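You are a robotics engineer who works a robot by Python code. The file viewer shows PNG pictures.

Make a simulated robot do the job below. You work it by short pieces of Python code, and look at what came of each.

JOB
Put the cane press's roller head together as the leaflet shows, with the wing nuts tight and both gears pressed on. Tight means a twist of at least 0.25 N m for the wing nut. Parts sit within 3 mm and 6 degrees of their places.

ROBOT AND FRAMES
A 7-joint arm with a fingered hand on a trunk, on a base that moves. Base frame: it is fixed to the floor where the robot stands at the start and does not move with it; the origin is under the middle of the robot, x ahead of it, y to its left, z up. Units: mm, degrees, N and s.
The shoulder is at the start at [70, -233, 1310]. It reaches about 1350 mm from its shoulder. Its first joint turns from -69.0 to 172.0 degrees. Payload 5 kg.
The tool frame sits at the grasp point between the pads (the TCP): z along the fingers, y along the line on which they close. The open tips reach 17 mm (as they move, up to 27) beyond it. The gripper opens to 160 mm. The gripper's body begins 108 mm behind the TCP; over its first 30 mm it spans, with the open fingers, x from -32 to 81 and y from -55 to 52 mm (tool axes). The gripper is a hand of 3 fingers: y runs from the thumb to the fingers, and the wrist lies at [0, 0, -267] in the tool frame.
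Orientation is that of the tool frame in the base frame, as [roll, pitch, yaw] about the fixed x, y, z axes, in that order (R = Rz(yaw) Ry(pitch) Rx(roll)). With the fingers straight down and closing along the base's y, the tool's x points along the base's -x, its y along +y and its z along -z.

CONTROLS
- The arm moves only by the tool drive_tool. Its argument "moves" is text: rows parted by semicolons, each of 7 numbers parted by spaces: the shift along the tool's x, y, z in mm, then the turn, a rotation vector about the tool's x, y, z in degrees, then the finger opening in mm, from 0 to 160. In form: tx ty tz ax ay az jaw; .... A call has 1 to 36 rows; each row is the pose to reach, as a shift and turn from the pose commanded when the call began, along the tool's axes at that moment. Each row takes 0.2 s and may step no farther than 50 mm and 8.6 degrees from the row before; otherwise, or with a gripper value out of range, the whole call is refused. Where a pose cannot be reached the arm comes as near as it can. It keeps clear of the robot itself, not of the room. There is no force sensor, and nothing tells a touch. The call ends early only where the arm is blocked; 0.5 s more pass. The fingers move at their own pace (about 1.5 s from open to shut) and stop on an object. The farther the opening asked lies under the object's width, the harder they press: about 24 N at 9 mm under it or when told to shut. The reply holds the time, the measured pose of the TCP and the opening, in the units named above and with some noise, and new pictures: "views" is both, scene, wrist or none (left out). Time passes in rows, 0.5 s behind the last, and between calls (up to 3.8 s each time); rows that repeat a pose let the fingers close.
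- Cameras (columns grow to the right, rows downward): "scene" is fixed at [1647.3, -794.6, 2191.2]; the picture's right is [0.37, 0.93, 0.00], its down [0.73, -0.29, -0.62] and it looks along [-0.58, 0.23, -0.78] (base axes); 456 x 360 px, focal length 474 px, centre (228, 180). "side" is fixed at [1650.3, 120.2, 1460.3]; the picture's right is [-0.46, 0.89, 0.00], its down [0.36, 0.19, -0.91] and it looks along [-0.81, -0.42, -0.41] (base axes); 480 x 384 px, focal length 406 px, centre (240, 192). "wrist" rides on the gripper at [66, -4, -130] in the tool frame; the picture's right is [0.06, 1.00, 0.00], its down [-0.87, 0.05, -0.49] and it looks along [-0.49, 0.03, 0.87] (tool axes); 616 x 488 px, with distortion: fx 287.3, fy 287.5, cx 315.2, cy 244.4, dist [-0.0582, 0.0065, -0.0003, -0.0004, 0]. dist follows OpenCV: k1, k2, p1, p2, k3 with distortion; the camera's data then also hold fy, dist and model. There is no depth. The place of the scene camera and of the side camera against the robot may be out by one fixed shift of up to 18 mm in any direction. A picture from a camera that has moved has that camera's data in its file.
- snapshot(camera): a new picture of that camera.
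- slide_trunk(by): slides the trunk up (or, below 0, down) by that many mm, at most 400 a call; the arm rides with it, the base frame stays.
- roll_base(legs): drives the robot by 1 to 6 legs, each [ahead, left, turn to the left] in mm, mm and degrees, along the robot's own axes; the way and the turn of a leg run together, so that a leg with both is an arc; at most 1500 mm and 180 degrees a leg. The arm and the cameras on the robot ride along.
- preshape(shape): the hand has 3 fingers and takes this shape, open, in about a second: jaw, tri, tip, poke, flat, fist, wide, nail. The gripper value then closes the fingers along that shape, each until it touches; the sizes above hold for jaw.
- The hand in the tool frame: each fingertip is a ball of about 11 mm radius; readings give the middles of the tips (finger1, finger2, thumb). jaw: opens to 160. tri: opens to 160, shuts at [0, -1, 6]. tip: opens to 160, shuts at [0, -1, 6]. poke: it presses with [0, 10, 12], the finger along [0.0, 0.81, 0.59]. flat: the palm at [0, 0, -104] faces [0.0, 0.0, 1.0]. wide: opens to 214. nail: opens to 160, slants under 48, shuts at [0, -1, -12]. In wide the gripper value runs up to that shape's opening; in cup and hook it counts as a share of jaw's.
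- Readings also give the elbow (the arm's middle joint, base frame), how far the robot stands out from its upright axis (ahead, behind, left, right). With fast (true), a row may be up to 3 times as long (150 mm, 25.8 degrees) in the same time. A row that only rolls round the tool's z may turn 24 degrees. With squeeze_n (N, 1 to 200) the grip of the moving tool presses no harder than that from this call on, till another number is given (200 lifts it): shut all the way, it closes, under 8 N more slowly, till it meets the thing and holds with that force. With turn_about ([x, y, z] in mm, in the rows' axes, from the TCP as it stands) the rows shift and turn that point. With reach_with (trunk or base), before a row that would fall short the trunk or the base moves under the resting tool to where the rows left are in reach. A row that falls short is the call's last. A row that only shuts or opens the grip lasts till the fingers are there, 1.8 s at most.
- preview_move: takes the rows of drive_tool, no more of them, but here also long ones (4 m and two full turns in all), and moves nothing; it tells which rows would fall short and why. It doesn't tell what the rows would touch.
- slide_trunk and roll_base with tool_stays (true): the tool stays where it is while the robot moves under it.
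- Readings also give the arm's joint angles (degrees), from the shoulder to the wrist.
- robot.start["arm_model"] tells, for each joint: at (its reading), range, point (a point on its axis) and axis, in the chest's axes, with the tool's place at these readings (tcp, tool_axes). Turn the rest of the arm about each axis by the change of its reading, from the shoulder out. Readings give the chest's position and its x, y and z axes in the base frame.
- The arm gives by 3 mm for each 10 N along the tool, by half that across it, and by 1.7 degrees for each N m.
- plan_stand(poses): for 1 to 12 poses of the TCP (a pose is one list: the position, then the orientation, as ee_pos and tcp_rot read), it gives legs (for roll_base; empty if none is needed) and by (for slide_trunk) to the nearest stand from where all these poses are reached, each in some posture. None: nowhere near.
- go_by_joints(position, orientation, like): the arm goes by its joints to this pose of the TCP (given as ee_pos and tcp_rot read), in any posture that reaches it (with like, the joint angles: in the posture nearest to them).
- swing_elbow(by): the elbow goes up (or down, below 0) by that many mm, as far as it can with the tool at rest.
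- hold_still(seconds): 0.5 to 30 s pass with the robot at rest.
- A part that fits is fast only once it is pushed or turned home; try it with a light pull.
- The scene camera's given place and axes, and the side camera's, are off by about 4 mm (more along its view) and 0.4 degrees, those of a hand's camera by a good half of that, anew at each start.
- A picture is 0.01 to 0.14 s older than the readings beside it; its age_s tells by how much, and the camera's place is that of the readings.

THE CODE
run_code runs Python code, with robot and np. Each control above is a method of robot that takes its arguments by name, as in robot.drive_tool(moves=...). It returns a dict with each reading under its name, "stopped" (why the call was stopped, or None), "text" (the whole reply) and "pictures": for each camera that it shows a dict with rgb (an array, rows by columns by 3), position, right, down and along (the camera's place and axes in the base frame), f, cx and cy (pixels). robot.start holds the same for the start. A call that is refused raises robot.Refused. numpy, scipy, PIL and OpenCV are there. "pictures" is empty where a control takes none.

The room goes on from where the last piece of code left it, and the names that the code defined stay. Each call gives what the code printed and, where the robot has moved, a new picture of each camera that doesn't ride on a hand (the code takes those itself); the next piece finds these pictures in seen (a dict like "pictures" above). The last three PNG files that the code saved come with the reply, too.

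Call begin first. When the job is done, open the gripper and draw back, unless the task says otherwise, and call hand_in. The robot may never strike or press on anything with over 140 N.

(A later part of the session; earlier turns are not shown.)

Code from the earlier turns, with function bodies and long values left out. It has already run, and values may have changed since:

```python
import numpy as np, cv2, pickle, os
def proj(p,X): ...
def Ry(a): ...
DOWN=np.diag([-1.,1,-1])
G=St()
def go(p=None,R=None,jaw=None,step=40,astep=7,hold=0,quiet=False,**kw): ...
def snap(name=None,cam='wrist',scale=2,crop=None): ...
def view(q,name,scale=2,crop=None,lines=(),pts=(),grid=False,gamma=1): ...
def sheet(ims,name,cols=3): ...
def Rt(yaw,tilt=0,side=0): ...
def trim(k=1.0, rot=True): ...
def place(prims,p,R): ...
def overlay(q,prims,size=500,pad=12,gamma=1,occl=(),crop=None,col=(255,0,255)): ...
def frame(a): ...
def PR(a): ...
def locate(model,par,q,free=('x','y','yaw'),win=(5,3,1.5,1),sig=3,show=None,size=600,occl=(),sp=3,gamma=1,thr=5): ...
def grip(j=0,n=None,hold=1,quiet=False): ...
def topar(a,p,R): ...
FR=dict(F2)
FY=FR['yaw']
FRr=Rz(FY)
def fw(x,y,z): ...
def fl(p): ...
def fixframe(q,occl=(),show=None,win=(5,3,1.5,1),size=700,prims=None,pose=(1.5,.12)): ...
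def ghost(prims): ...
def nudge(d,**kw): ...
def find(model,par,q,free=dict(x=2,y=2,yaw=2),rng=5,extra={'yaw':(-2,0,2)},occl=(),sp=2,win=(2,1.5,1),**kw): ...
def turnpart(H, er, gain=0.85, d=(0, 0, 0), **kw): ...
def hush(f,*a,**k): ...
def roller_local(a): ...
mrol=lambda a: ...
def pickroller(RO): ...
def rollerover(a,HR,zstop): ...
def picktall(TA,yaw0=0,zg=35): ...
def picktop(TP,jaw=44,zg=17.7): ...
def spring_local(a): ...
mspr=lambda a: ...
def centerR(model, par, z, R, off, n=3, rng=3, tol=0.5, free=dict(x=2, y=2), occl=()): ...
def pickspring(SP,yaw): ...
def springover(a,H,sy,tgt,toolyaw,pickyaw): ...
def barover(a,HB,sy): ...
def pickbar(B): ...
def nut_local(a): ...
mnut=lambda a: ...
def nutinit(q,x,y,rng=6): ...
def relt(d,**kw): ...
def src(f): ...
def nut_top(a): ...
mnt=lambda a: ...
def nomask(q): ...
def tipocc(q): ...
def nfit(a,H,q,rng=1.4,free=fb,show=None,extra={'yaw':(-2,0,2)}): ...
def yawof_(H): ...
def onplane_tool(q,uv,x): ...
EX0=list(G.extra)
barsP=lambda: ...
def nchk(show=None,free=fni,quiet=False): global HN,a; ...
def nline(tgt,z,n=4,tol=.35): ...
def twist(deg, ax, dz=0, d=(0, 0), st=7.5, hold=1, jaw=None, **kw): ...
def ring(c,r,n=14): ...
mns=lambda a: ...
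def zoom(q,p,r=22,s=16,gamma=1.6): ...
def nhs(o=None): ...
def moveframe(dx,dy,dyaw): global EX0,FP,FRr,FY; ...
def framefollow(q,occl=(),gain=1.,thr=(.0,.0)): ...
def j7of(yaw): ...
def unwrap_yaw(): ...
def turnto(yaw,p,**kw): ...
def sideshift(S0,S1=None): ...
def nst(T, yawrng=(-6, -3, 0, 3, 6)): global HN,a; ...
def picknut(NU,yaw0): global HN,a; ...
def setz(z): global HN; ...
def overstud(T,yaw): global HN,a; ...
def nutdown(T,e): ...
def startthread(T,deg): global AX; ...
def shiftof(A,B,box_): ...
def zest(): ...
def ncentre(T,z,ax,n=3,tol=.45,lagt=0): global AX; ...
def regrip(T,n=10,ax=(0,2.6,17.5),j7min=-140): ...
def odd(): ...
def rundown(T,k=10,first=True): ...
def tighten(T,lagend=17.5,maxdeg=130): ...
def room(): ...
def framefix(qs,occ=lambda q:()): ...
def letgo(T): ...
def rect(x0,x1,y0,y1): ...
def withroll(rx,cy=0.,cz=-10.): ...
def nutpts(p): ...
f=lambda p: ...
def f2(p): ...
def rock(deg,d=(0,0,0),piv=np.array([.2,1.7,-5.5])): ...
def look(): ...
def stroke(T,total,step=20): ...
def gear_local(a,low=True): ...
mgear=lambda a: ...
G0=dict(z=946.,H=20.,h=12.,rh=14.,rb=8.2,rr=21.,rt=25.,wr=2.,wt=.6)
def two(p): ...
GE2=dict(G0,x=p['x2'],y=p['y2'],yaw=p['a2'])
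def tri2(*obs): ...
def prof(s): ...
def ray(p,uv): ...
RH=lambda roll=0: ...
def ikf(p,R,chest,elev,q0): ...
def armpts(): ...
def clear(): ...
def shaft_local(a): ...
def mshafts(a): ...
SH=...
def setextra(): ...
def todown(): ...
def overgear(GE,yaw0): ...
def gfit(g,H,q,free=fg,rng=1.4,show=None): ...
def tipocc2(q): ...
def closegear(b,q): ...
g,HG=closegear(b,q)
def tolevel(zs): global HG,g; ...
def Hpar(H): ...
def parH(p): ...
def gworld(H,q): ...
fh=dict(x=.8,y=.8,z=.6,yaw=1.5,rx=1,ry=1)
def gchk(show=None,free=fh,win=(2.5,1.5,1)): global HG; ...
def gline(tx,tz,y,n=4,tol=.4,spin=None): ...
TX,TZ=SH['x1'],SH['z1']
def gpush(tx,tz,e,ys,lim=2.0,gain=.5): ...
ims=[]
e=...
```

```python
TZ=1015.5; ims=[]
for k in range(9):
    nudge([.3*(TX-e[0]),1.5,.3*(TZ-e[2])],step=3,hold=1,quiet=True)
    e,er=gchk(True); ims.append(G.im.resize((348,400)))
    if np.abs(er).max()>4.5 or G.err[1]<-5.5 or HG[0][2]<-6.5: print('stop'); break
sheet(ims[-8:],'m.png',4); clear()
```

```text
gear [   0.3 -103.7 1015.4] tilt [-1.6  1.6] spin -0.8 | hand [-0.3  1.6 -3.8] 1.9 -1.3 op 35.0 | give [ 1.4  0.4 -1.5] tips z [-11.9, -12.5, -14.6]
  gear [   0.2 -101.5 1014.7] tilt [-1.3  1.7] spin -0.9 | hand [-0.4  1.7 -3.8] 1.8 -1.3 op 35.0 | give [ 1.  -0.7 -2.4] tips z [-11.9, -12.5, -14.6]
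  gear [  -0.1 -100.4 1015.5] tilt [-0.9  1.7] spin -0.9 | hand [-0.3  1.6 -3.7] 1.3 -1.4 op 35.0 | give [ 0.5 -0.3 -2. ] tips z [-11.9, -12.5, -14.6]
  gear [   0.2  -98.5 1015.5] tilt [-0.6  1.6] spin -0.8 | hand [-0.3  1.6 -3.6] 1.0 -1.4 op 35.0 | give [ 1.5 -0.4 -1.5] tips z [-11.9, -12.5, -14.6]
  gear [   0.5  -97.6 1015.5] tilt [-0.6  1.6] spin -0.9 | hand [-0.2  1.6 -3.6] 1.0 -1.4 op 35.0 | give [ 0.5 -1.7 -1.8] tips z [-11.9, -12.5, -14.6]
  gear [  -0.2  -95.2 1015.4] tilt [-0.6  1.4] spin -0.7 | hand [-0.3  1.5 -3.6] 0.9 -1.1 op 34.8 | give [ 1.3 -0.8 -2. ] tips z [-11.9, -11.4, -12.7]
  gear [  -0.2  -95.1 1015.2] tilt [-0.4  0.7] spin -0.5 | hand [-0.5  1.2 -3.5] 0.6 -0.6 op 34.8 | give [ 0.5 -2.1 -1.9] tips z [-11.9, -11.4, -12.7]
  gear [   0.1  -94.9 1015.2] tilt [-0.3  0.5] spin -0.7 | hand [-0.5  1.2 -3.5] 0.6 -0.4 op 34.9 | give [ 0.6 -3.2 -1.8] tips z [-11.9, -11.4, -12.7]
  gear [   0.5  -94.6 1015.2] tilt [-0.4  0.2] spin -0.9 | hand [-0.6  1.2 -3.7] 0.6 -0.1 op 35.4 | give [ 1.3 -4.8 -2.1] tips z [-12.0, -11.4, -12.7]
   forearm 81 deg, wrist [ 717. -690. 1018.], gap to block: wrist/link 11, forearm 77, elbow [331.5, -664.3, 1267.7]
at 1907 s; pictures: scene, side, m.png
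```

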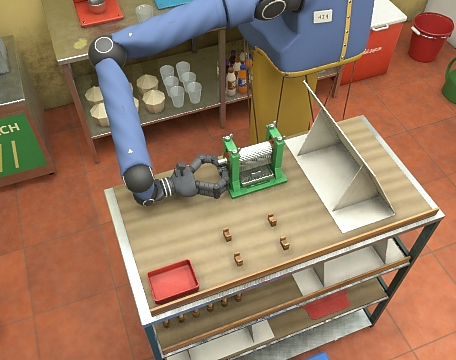

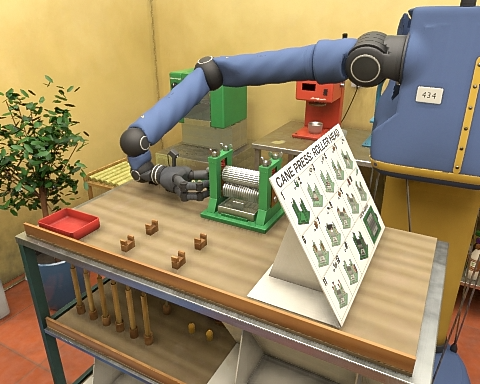

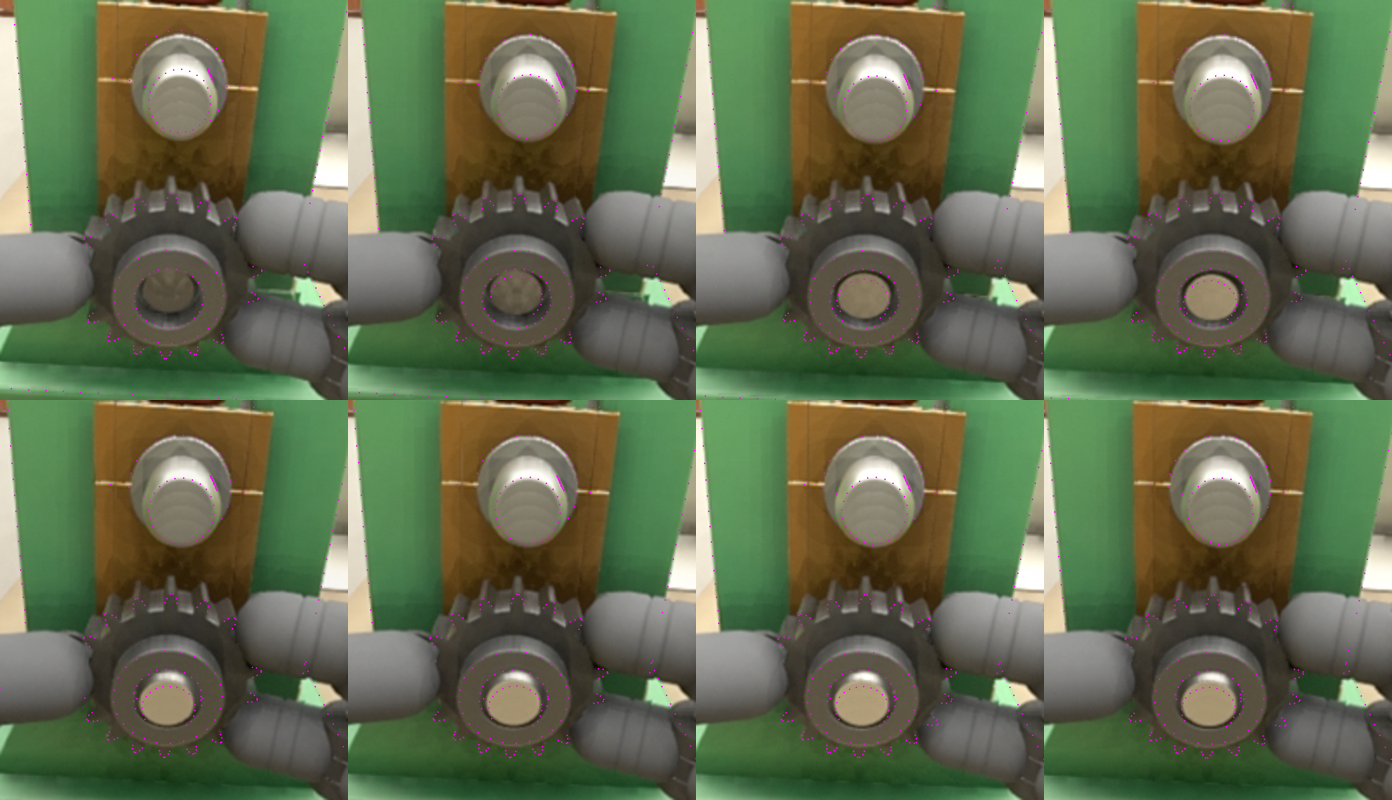

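```python
ims=[]
for k in range(2):
    nudge([0,1.5,0],step=3,hold=2,quiet=True); e,er=gchk(True); ims.append(G.im.resize((348,400)))
    if HG[0][2]<-6: break
print('pull')
nudge([0,G.err[1]+.5,0],step=2,hold=1,quiet=True); e,er=gchk(True); ims.append(G.im.resize((348,400)))
for k in range(3):
    nudge([0,-1.2,0],step=2,hold=2,quiet=True); e,er=gchk(True); ims.append(G.im.resize((348,400)))
sheet(ims,'m.png',3)
```

```text
gear [   0.7  -94.4 1015. ] tilt [-0.4  0. ] spin -1.0 | hand [-0.8  1.2 -4.1] 0.7 -0.1 op 36.3 | give [ 1.6 -4.3 -1.6] tips z [-13.2, -13.1, -12.7]
  gear [   0.5  -93.8 1014.5] tilt [-0.4  0.2] spin -1.0 | hand [-0.8  1.6 -4.6] 0.8 -0.3 op 36.8 | give [ 0.7 -5.8 -2.2] tips z [-13.3, -13.4, -13.5]
pull
  gear [   0.5  -94.6 1015.2] tilt [-0.5  0. ] spin -1.0 | hand [-0.6  1.8 -4.5] 0.8 -0.0 op 36.2 | give [ 1.  -1.3 -2.1] tips z [-13.3, -13.4, -13.5]
  gear [   0.8  -94.7 1015.3] tilt [-0.4 -0. ] spin -0.9 | hand [-0.5  1.8 -4.4] 0.6 0.1 op 35.9 | give [ 1.  -0.3 -2. ] tips z [-12.0, -12.2, -13.5]
  gear [   1.1  -94.5 1014.8] tilt [-0.1 -0.1] spin -1.1 | hand [-0.4  1.6 -4. ] 0.4 0.1 op 35.1 | give [ 1.2  0.5 -2.2] tips z [-12.0, -12.2, -13.3]
  gear [   1.   -95.2 1015.5] tilt [-0.3  0.1] spin -1.1 | hand [-0.4  1.5 -3.8] 0.5 0.0 op 35.1 | give [ 0.7  0.8 -2.3] tips z [-12.0, -12.2, -13.3]
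at 1912 s; pictures: scene, side, m.png
```

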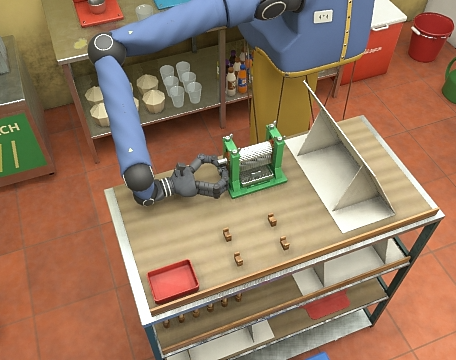

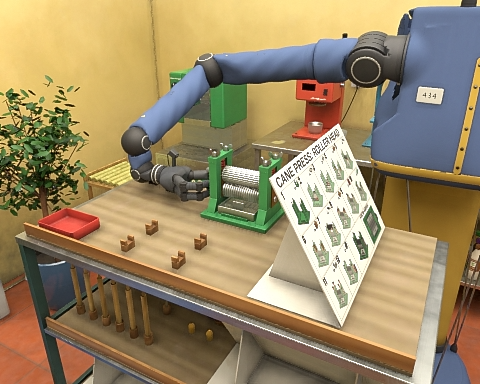

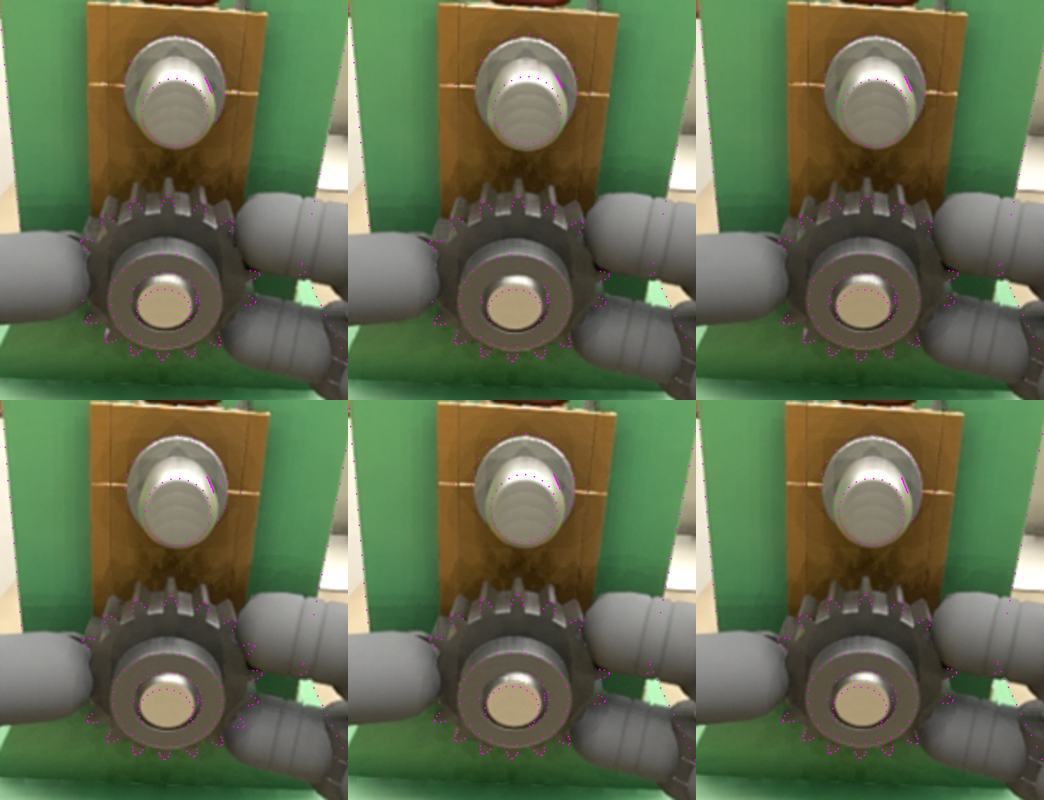

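```python
G.gp=24.8
def gprot(H=None,q=None):
    H=HG if H is None else H; qq=nomask(G.q if q is None else q)
    def mdl(p):
        c,R=parH(p); return place(ring([0,0,G0['H']],G0['rh'],24)+ring([0,0,p['hs']],6.35,18),qq['P']+qq['R']@c,qq['R']@R)
    best=None
    p_=hush(locate,mdl,dict(Hpar(H),hs=G.gp),qq,free=dict(x=.4,y=.4,hs=2),win=(2,1.5,1),sp=.7); G.gp=p_['hs']; print('     shaft proud by',round(G.gp-G0['H'],2))
    return overlay(qq,mdl(p_),400,pad=10,gamma=.7)
ims=[gprot()]
for k in range(3):
    nudge([0,-1.0,0],step=2,hold=2,quiet=True); e,er=gchk(); ims.append(gprot())
    if G.err[1]>2.6: break
sheet(ims,'m.png',4)
```

```text
shaft proud by 3.1
  gear [   0.9  -95.2 1015.4] tilt [-0.2  0.2] spin -1.0 | hand [-0.4  1.5 -3.7] 0.5 -0.2 op 35.0 | give [ 0.7  1.5 -2.5] tips z [-12.0, -12.2, -13.3]
     shaft proud by 1.64
  gear [   0.8  -96.2 1015.3] tilt [-0.2  0.3] spin -0.9 | hand [-0.4  1.5 -3.5] 0.5 -0.4 op 35.0 | give [ 1.5  2.2 -2.6] tips z [-12.0, -12.2, -13.3]
     shaft proud by 1.61
  gear [   0.9  -97.5 1015.5] tilt [-0.   0.4] spin -1.1 | hand [-0.4  1.6 -3.5] 0.3 -0.4 op 34.9 | give [ 0.6  1.7 -1.6] tips z [-12.0, -12.2, -13.3]
     shaft proud by 1.63
at 1914 s; pictures: scene, side, m.png
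```

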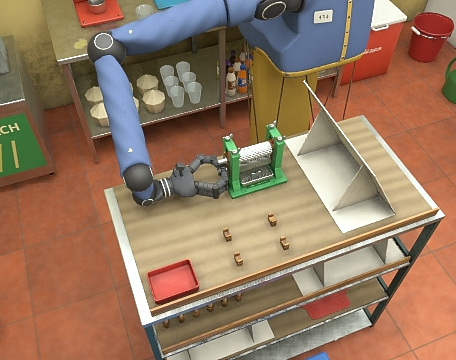

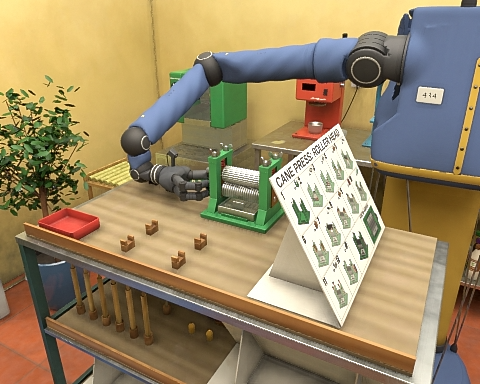

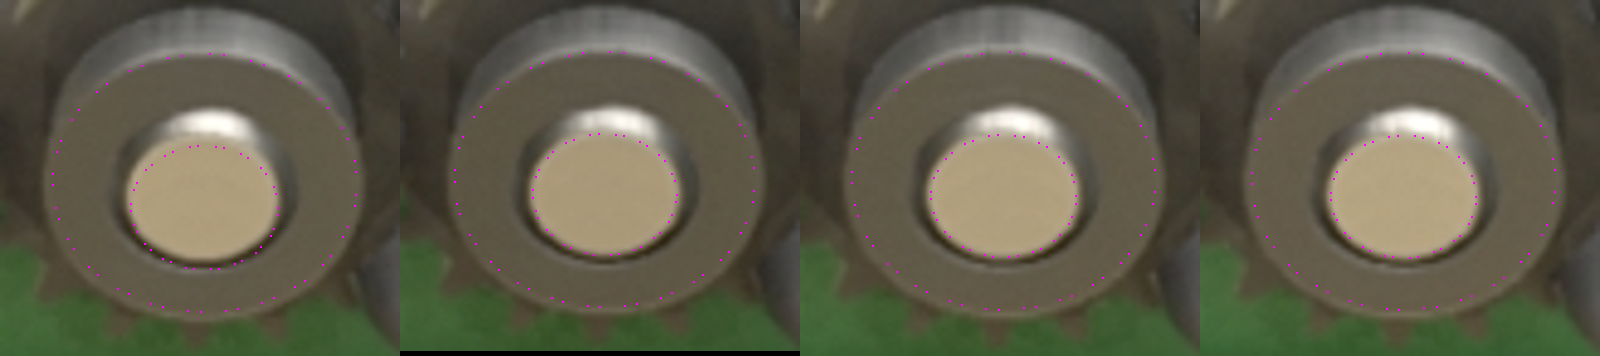

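```python
G.gp=21.6
def gprot(H=None,q=None,free=dict(x=.5,y=.5,hs=2,rh=.3,re=.3)):
    H=HG if H is None else H; qq=nomask(G.q if q is None else q)
    def mdl(p):
        c,R=parH(p); return place(ring([0,0,G0['H']],p['rh'],28)+ring([0,0,p['hs']],p['re'],20),qq['P']+qq['R']@c,qq['R']@R)
    p_=hush(locate,mdl,dict(Hpar(H),hs=G.gp,rh=13.9,re=6.55),qq,free=free,win=(1.5,1.2,1),sp=.7); G.gp=p_['hs']; print('     shaft proud by',round(G.gp-G0['H'],2),round(p_['rh'],2),round(p_['re'],2))
    return overlay(qq,mdl(p_),400,pad=10,gamma=.7)
ims=[gprot()]; grip(0,200,hold=2,quiet=True)
for k,dy in enumerate((3,3,2.5,2,2,1.5,1.5,1.5)):
    nudge([0,dy,0],step=1.5,hold=2,quiet=True); e,er=gchk(); ims.append(gprot())
    if HG[0][2]<-6.2 or G.err[1]<-9: break
sheet(ims[-8:],'m.png',4)
```

```text
shaft proud by 0.37 13.99 6.68
  gear [   0.8  -97.4 1015.4] tilt [-0.1  0.4] spin -0.9 | hand [-0.5  1.4 -3.5] 0.4 -0.6 op 34.5 | give [ 0.3 -1.  -1.6] tips z [-12.0, -12.2, -13.3]
     shaft proud by 0.28 14.0 6.7
  gear [   1.   -95.1 1014.5] tilt [-0.1  0.5] spin -0.9 | hand [-0.6  1.4 -3.6] 0.5 -0.6 op 34.8 | give [ 2.1 -2.2 -2.5] tips z [-12.0, -11.6, -13.3]
     shaft proud by 0.26 14.0 6.71
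  gear [   1.   -94.5 1015.2] tilt [-0.2  0.5] spin -1.1 | hand [-0.6  1.4 -3.9] 0.5 -0.6 op 35.1 | give [ 0.9 -3.5 -2. ] tips z [-12.0, -12.7, -14.0]
     shaft proud by 1.0 14.24 6.65
  gear [   1.   -94.3 1015.1] tilt [-0.3  0.4] spin -1.2 | hand [-0.7  1.3 -4.1] 0.6 -0.6 op 35.6 | give [ 1. -5. -2.] tips z [-12.5, -11.0, -14.0]
     shaft proud by 0.7 14.18 6.68
  gear [   1.1  -93.6 1014.3] tilt [-0.2  0.4] spin -1.3 | hand [-0.9  1.2 -4.5] 0.6 -0.7 op 36.3 | give [ 0.8 -6.  -2.4] tips z [-12.8, -12.8, -14.0]
     shaft proud by 0.35 14.06 6.7
  gear [   1.1  -93.6 1014.2] tilt [-0.4  0.4] spin -1.2 | hand [-1.   0.9 -4.9] 0.8 -0.7 op 36.7 | give [ 1.2 -7.  -2.4] tips z [-12.8, -12.8, -14.0]
     shaft proud by 1.16 14.31 6.66
  gear [   0.9  -92.4 1014.7] tilt [0.1 1. ] spin -1.6 | hand [-1.4  1.2 -5.1] 0.2 -1.2 op 37.0 | give [ 1.1 -6.7 -1.5] tips z [-13.7, -13.6, -14.7]
     shaft proud by 1.39 14.51 6.77
  gear [   0.9  -92.1 1014.8] tilt [0.7 1.1] spin -1.7 | hand [-1.4  1.3 -5.3] -0.4 -1.4 op 37.0 | give [ 1.1 -7.7 -1.4] tips z [-13.7, -13.6, -14.7]
     shaft proud by 1.69 14.47 6.79
at 1921 s; pictures: scene, side, m.png
```

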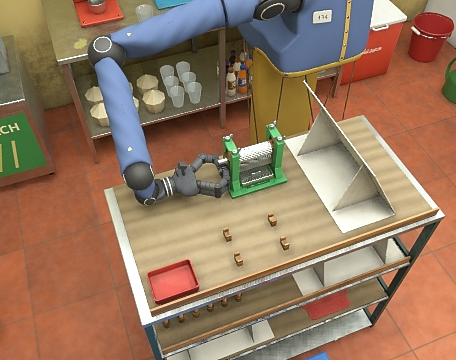

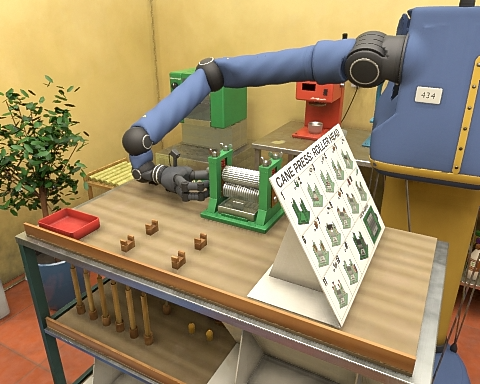

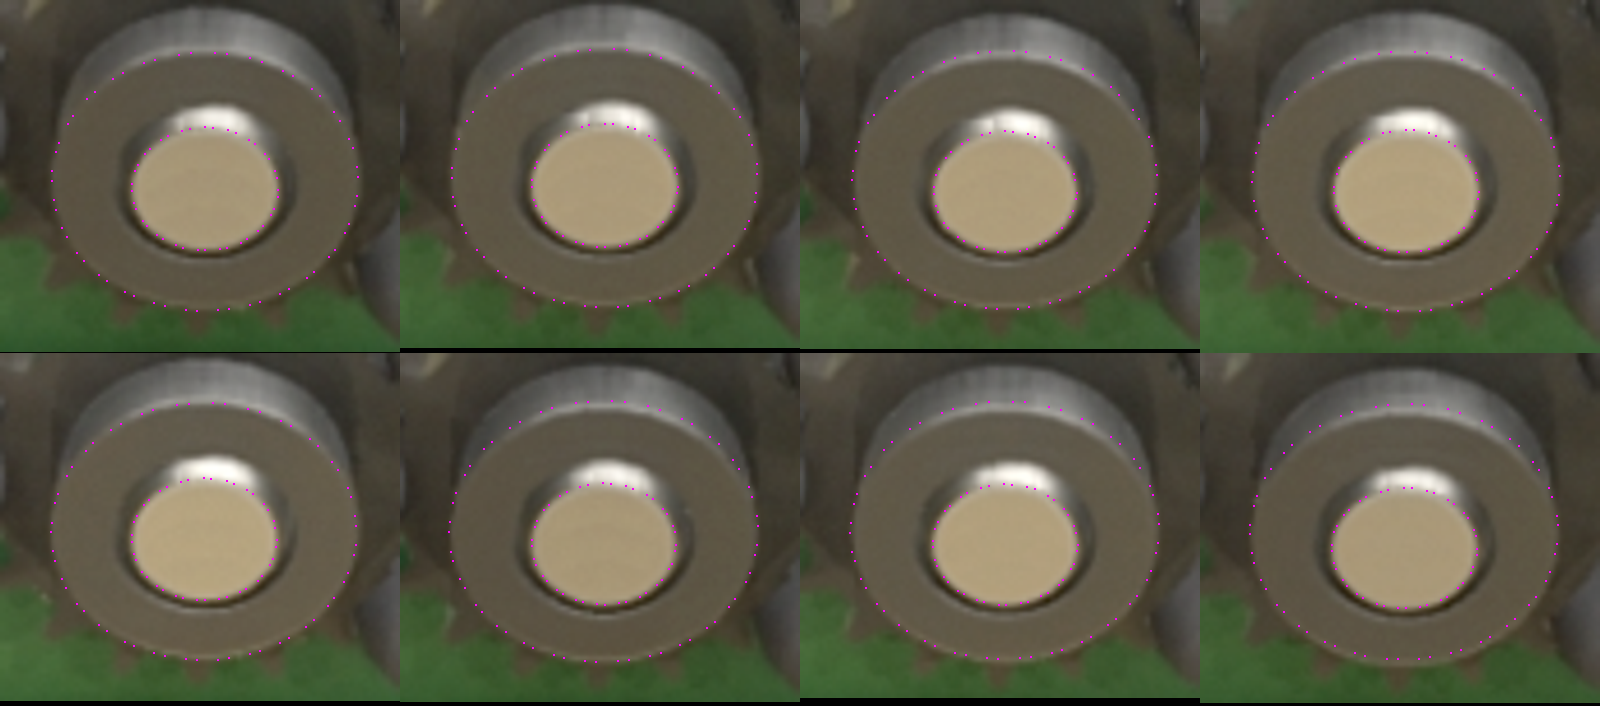

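```python
nudge([0,G.err[1]+.3,0],step=2,hold=2,quiet=True); e,er=gchk()
nudge([0,-1.5,0],step=2,hold=2,quiet=True); e,er=gchk()
grip(47.5,12,quiet=True); print(G.L['fingertips']); nudge([0,-35,0],step=6,quiet=True,hold=1); clear(); qf=snap('w',scale=1.6)
todown(); go([715,-520,1190],Rt(0),quiet=True); grip(100,quiet=True)
go(fw(62,-125,1165),Rt(0),hold=1,quiet=True); qt=snap('w2')
```

```text
gear [   0.7  -93.4 1014.5] tilt [0.3 0.7] spin -1.0 | hand [-1.3  1.4 -5.7] 0.3 -0.7 op 35.7 | give [ 0.  -2.9 -1.7] tips z [-13.4, -13.0, -14.7]
  gear [   0.9  -94.3 1015.2] tilt [-0.4  0.5] spin -1.0 | hand [-1.   1.5 -5.6] 0.6 -0.4 op 35.3 | give [ 0.9 -1.4 -1.6] tips z [-13.4, -13.0, -13.7]
[[15.4, 35.1, -12.6], [-14.0, 34.4, -12.3], [-0.5, -36.1, -13.0]]
   forearm 88 deg, wrist [ 719. -722. 1019.], gap to block: wrist/link 13, forearm 76, elbow [350.6, -670.3, 1327.1]
at 1940 s; pictures: scene, side, w.png, w2.png
```

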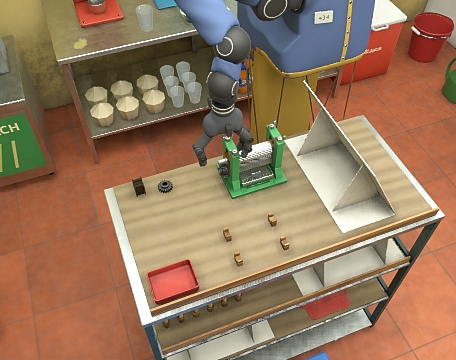

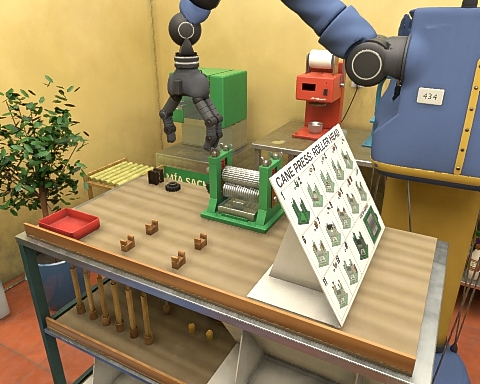

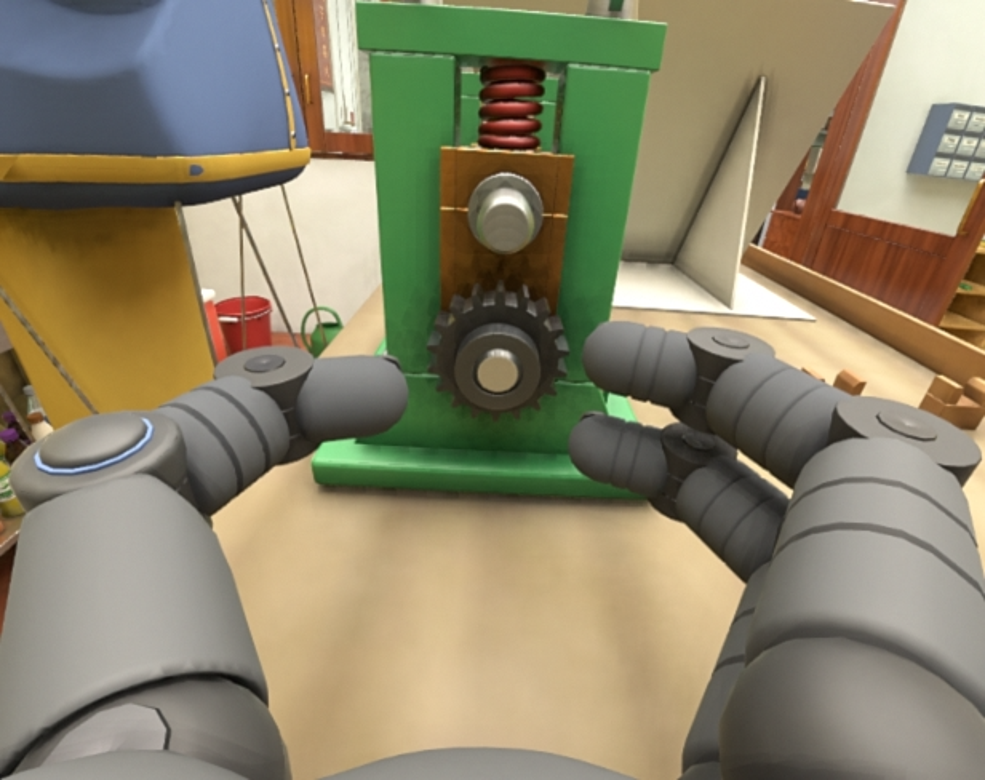

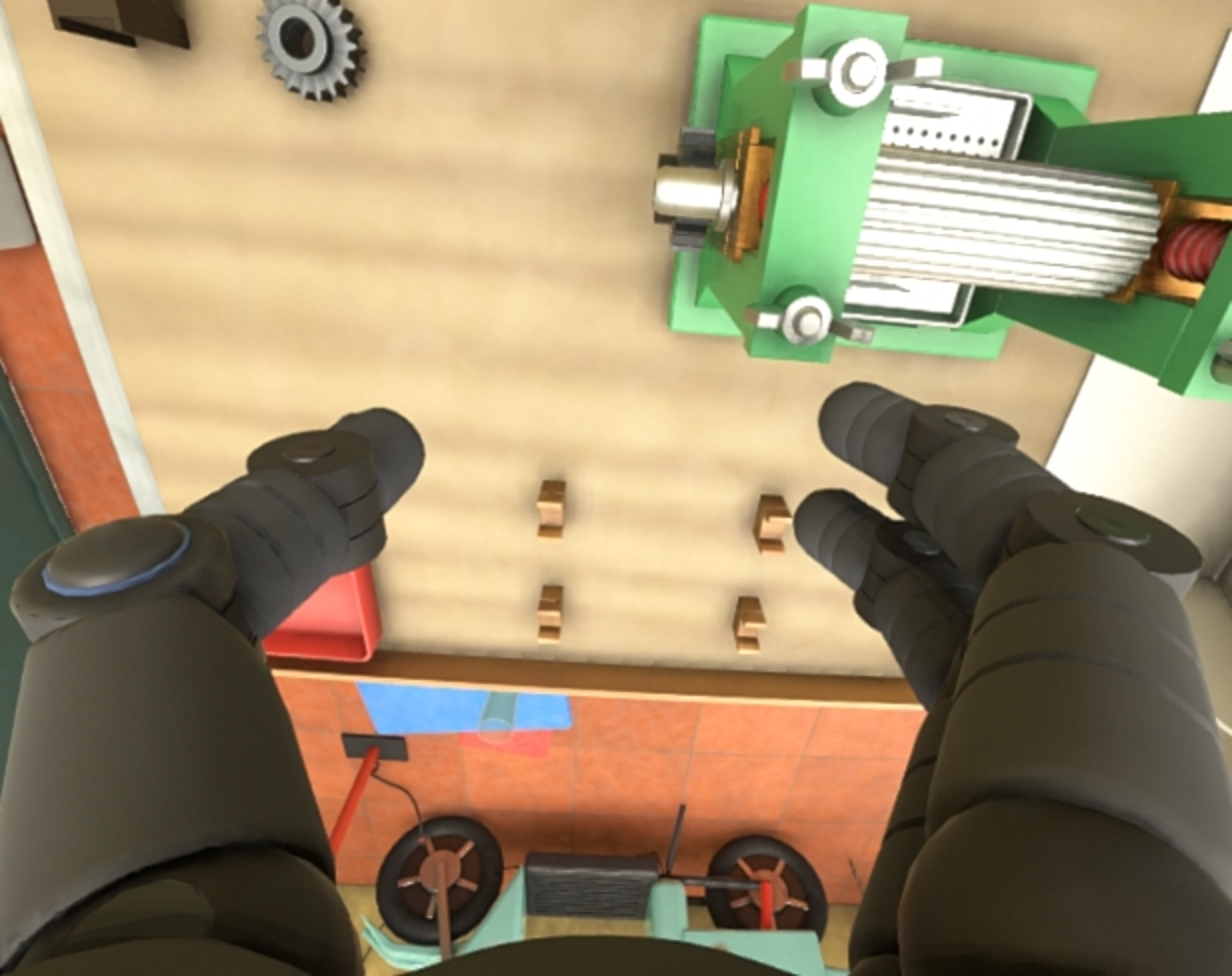

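```python
def sideview(z=1040,x=-105):
    go(fw(-20,-125,1190),Rt(FY),quiet=True); grip(150,quiet=True); go(fw(x,-93,1190),quiet=True); go(fw(x,-93,z),step=20,hold=2,quiet=True)
    return snap()
qv=sideview(); ov=fixframe(qv,(),None,pose=(2.5,.15)); print(fl(np.array(ov['position'])))
uv=np.array(proj(ov,fw(0,-100,1035))).ravel().astype(int); cr=[uv[0]-55,uv[1]-60,uv[0]+55,uv[1]+60]
view(qv,'w.png',8,crop=cr,gamma=.75); overlay(ov,frame(FR)+G.extra,960,crop=cr,gamma=.75).save('m.png')
```

```text
pose fix [-0.15 -0.86 -0.17] [-0.15  0.01 -0.03]
[-170.81  -94.43 1165.94]
at 1946 s; pictures: scene, side, w.png, m.png
```

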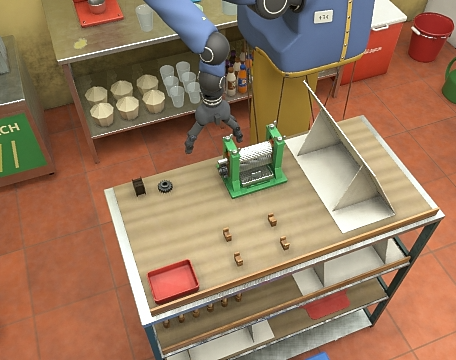

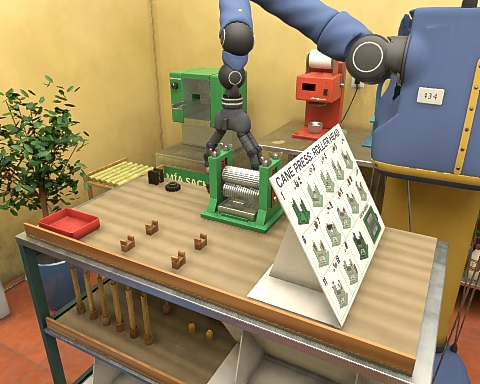

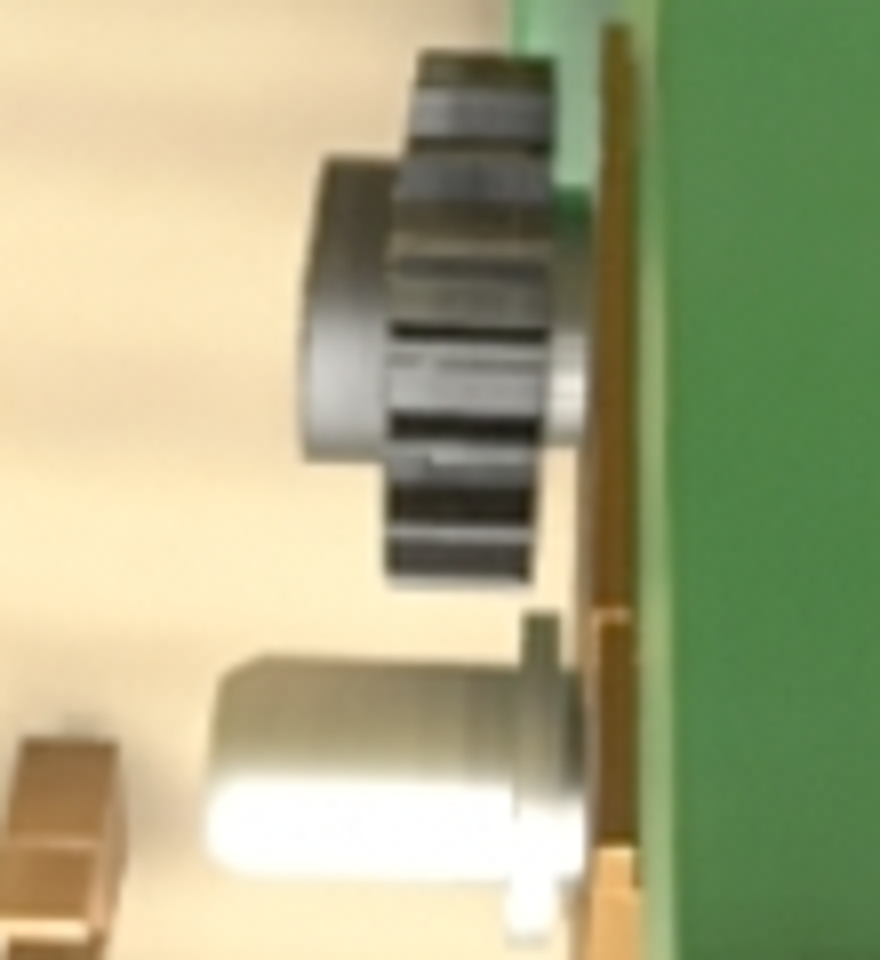

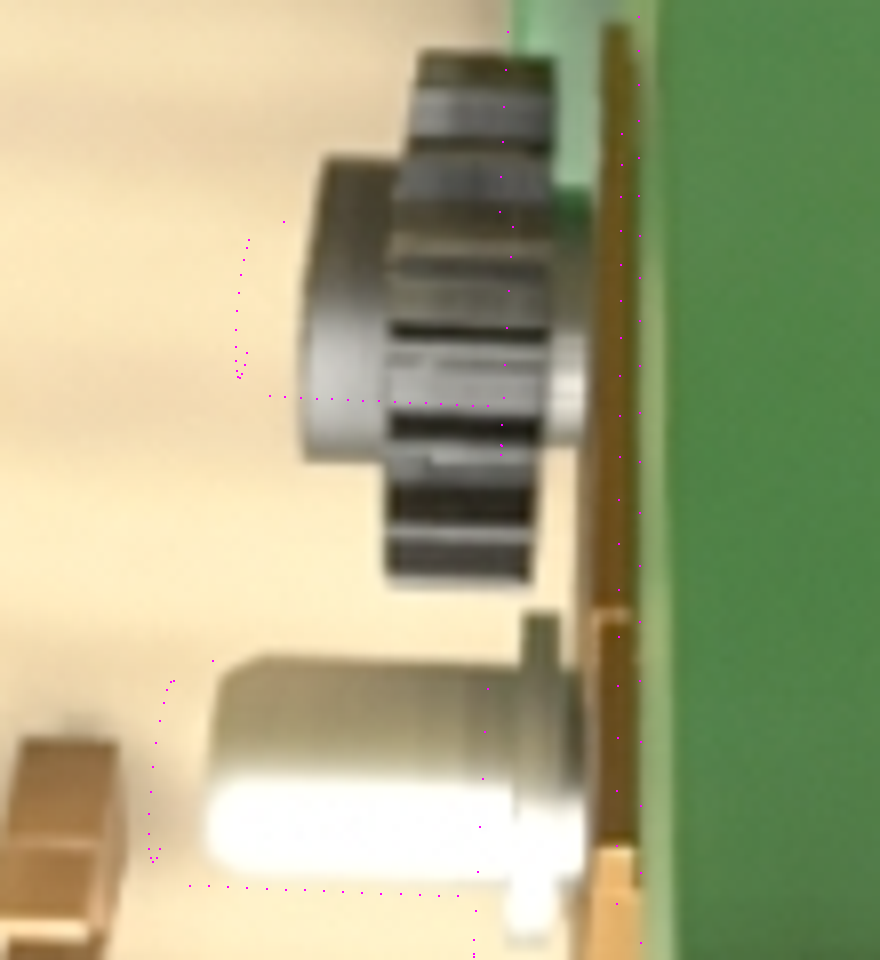

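```python
go(fw(-105,-93,1190),step=25,quiet=True); go([680,-600,1170],Rt(-40),quiet=True); grip(47.5,quiet=True)
go([GE2['x'],GE2['y'],1060],Rt(-83.4),step=25,hold=1,quiet=True); trim(.9)
q=snap(); b=find(mgear,GE2,q,rng=5,extra={'yaw':(-2,0,2)},sp=1.5); GE2.update(b)
b,q=overgear(GE2,-90); print(q['tips'].tolist())
```

```text
{'x': 669.11, 'y': -622.85, 'yaw': 6.27}
  n [146] med [0.16]
{'x': 670.02, 'y': -622.89, 'yaw': 6.44}
  n [153] med [0.16]
  centre off [  0.19  -0.38 -10.36] 0.2
{'x': 668.66, 'y': -621.71, 'yaw': 6.43}
  n [83] med [0.13]
  centre off [ 0.47 -0.25 -1.2 ] 0.15
{'x': 670.08, 'y': -622.65, 'yaw': 6.53}
  n [150] med [0.15]
  centre off [-0.42 -0.08 -0.71] 0.22
[0.7 2.1 9.2] dz -1.8 669.7 -622.1 6.4
[1.  1.7 2.8] dz -2.0 669.8 -622.6 6.4
[ 0.1  2.1 -0.1] dz -1.6 669.4 -622.3 6.5
[[14.8, 33.5, -11.5], [-15.1, 34.3, -12.6], [0.0, -35.9, -13.3]]
at 1960 s; pictures: scene, side, m.png
```

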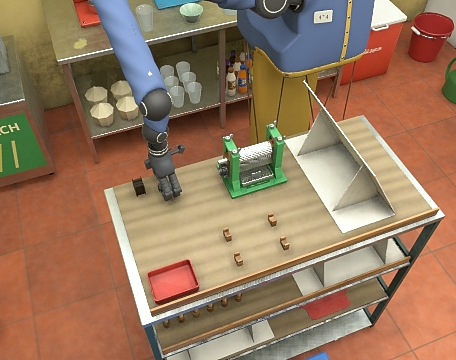

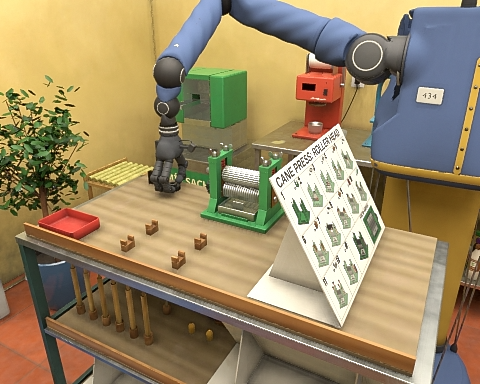

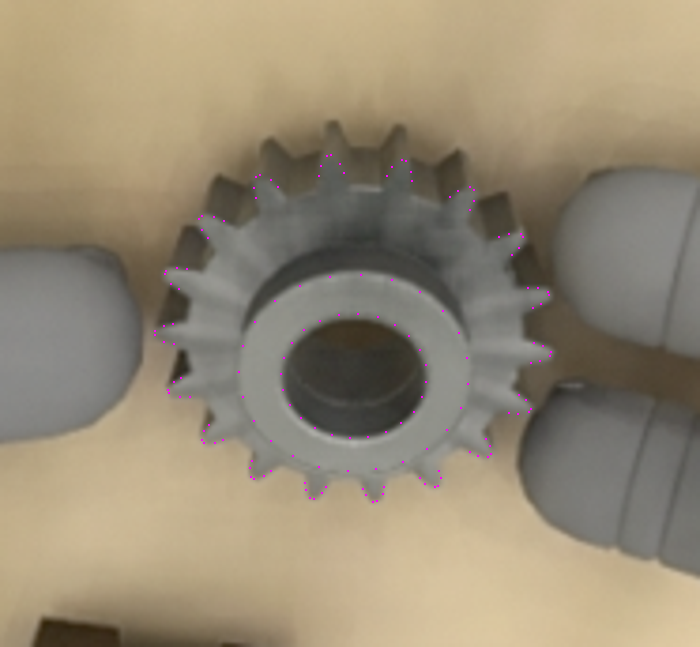

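```python
g,HG=closegear(b,q)
```

```text
945.0 944.8 -0.2
944.1 944.9 0.7
943.2 943.6 0.4
942.3 943.4 1.1
  gear in hand [-0.3  1.9 -3.5] tilt [-0.2 -0.3] turn 89.9 op 36.1 [[15.7, 28.1, -11.8], [-14.9, 28.5, -11.4], [0.3, -30.3, -14.5]]
  gear in hand [-0.2  1.9 -3.7] tilt [-0.3 -0.3] turn 89.9 op 36.1 [[15.7, 28.1, -11.8], [-14.9, 28.5, -11.4], [0.3, -30.3, -14.5]]
953.8818879516136
  gear in hand [-0.2  1.9 -3.7] tilt [-0.3 -0.2] turn 89.9 op 36.1 [[15.7, 28.1, -11.8], [-14.9, 28.5, -11.4], [0.3, -30.3, -14.5]]
at 1968 s; pictures: scene, side, m.png
```

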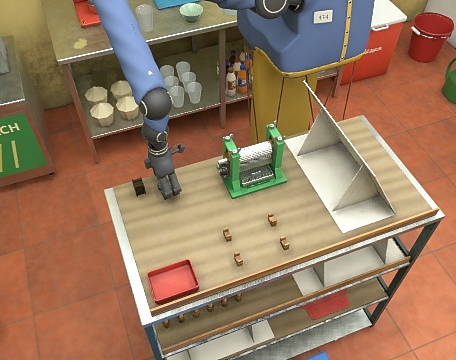

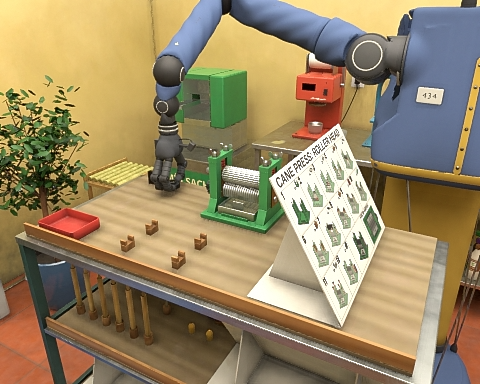

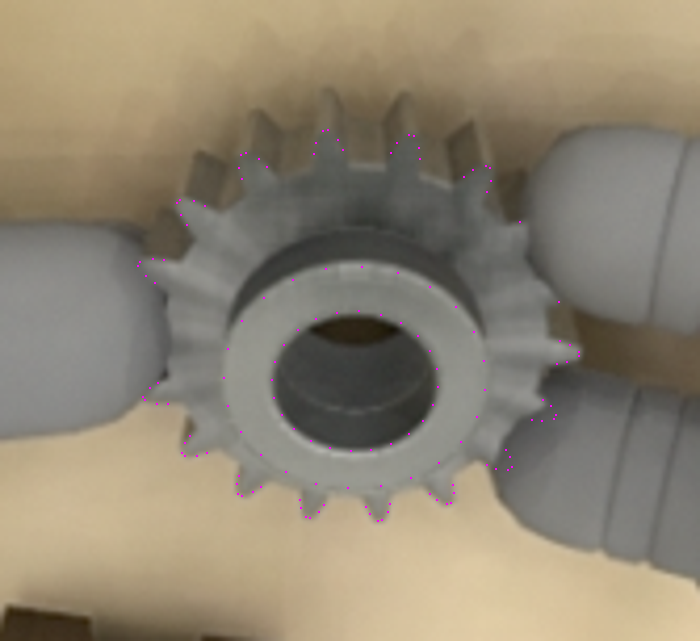

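```python
def gearat(x,y,z,spin): return place(gear_local(G0),fw(x,y,z),FRr@Ry(spin)@np.column_stack([[0,0,1.],[-1,0,0],[0,-1,0]]))
def setextra(): G.extra=EX0[:-6]+barsP()+[m for N in G.nuts for m in ghost(mnut(N))]+G.shafts+G.gearsP
G.shafts=mshafts(SH)[3:]; G.gearsP=ghost(gearat(.4,-93.8,1015.8,-1)); setextra()
of=nomask(hush(fixframe,qf,(),None,pose=(2.5,.15)))
GL=locate(lambda p:gearat(p['x'],p['y'],p['z'],p['s']),dict(x=.4,y=-93.8,z=1015.8,s=-1),of,free=dict(x=1,y=1.5,z=1,s=2),win=(3,2,1.5,1),sp=1.2)
tolevel(1061)
TX,TZ=SH['x2'],SH['z2']-.6; SP=(10-GL['s']+10)%20-10; print('spin wanted',SP)
e,er=gline(TX,TZ,-143,n=2,spin=SP); e,er=gline(TX,TZ,-124,n=6,spin=SP); clear(); gchk('m.png')
```

```text
{'x': 0.83, 'y': -93.7, 'z': 1015.17, 's': -0.84}
  n [92] med [0.16]
  gear in hand [-0.4  1.7 -3.2] tilt [0.7 0.2] turn 90.0 op 36.1 [[15.7, 28.1, -11.8], [-14.9, 28.5, -11.4], [0.2, -29.9, -13.2]]
   forearm 81 deg, wrist [ 716. -765. 1066.], gap to block: wrist/link 55, forearm 121, elbow [367.7, -666.2, 1388.0]
 t 1981.4 p [ 724.1 -498.1 1060.2] rpy [-113.7  -89.7   22.7] op 36.1 | err [ 0.12  0.35 -0.8 ] rot [-0.12  0.28 -0.1 ] | j [-14  97 -19  87 -57  98  90] 
   forearm 82 deg, wrist [ 717. -760. 1066.], gap to block: wrist/link 52, forearm 121, elbow [362.4, -663.7, 1383.0]
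[249.5, 116.7, 1336.0]
  gear in hand [-0.5  1.7 -3.1] tilt [0.5 0.2] turn 90.1 op 36.1 [[15.7, 28.1, -11.8], [-14.9, 28.5, -11.4], [0.2, -29.9, -13.2]]
spin wanted -9.160845517728795
  gear [   2.5 -161.6 1059.9] tilt [ 0.2 -0.6] spin -9.9 | hand [-0.5  1.7 -3. ] 0.2 -0.6 op 36.1 | give [-0.2  0.8 -1.3] tips z [-11.8, -11.4, -13.2]
  gear [  -0.5 -144.3 1060.3] tilt [0.2 0. ] spin -9.8 | hand [-0.5  1.7 -3. ] 0.1 -0.6 op 36.1 | give [-1.3  0.5 -3.1] tips z [-11.8, -11.4, -13.2]
  gear [  -0.6 -144.3 1060.3] tilt [0.2 0.1] spin -9.8 | hand [-0.6  1.7 -2.9] 0.1 -0.5 op 36.1 | give [-1.3  0.5 -3.1] tips z [-11.8, -11.4, -13.2]
  gear [   0.9 -125.7 1061.6] tilt [-0.1 -0. ] spin -9.2 | hand [-0.6  1.8 -3. ] 0.0 -0.6 op 36.1 | give [-0.5 -0.5 -2.4] tips z [-11.8, -11.4, -13.2]
  gear [   1.2 -122.2 1061.1] tilt [-0.3  0.6] spin -9.3 | hand [-0.5  2.3 -3. ] -0.2 0.0 op 35.4 | give [-0.2  0.5 -2.8] tips z [-11.8, -11.4, -13.2]
  gear [   0.2 -123.4 1062. ] tilt [-0.4  0.5] spin -9.1 | hand [-0.4  2.3 -3. ] -0.3 0.2 op 35.4 | give [-0.6  0.7 -2. ] tips z [-11.8, -11.4, -13.2]
  gear [   0.2 -124.4 1061.1] tilt [-0.1  0.2] spin -9.1 | hand [-0.4  2.3 -3. ] -0.2 0.3 op 35.4 | give [-1.1  1.1 -2.2] tips z [-11.8, -11.4, -13.2]
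   forearm 77 deg, wrist [ 714. -722. 1068.], gap to block: wrist/link 43, forearm 125, elbow [350.5, -669.0, 1334.8]
  gear [   0.2 -124.3 1061.1] tilt [-0.2  0.2] spin -9.1 | hand [-0.4  2.3 -3. ] -0.3 0.3 op 35.4 | give [-1.1  1.1 -2.2] tips z [-11.8, -11.4, -13.2]
at 1986 s; pictures: scene, side, w.png, m.png
```

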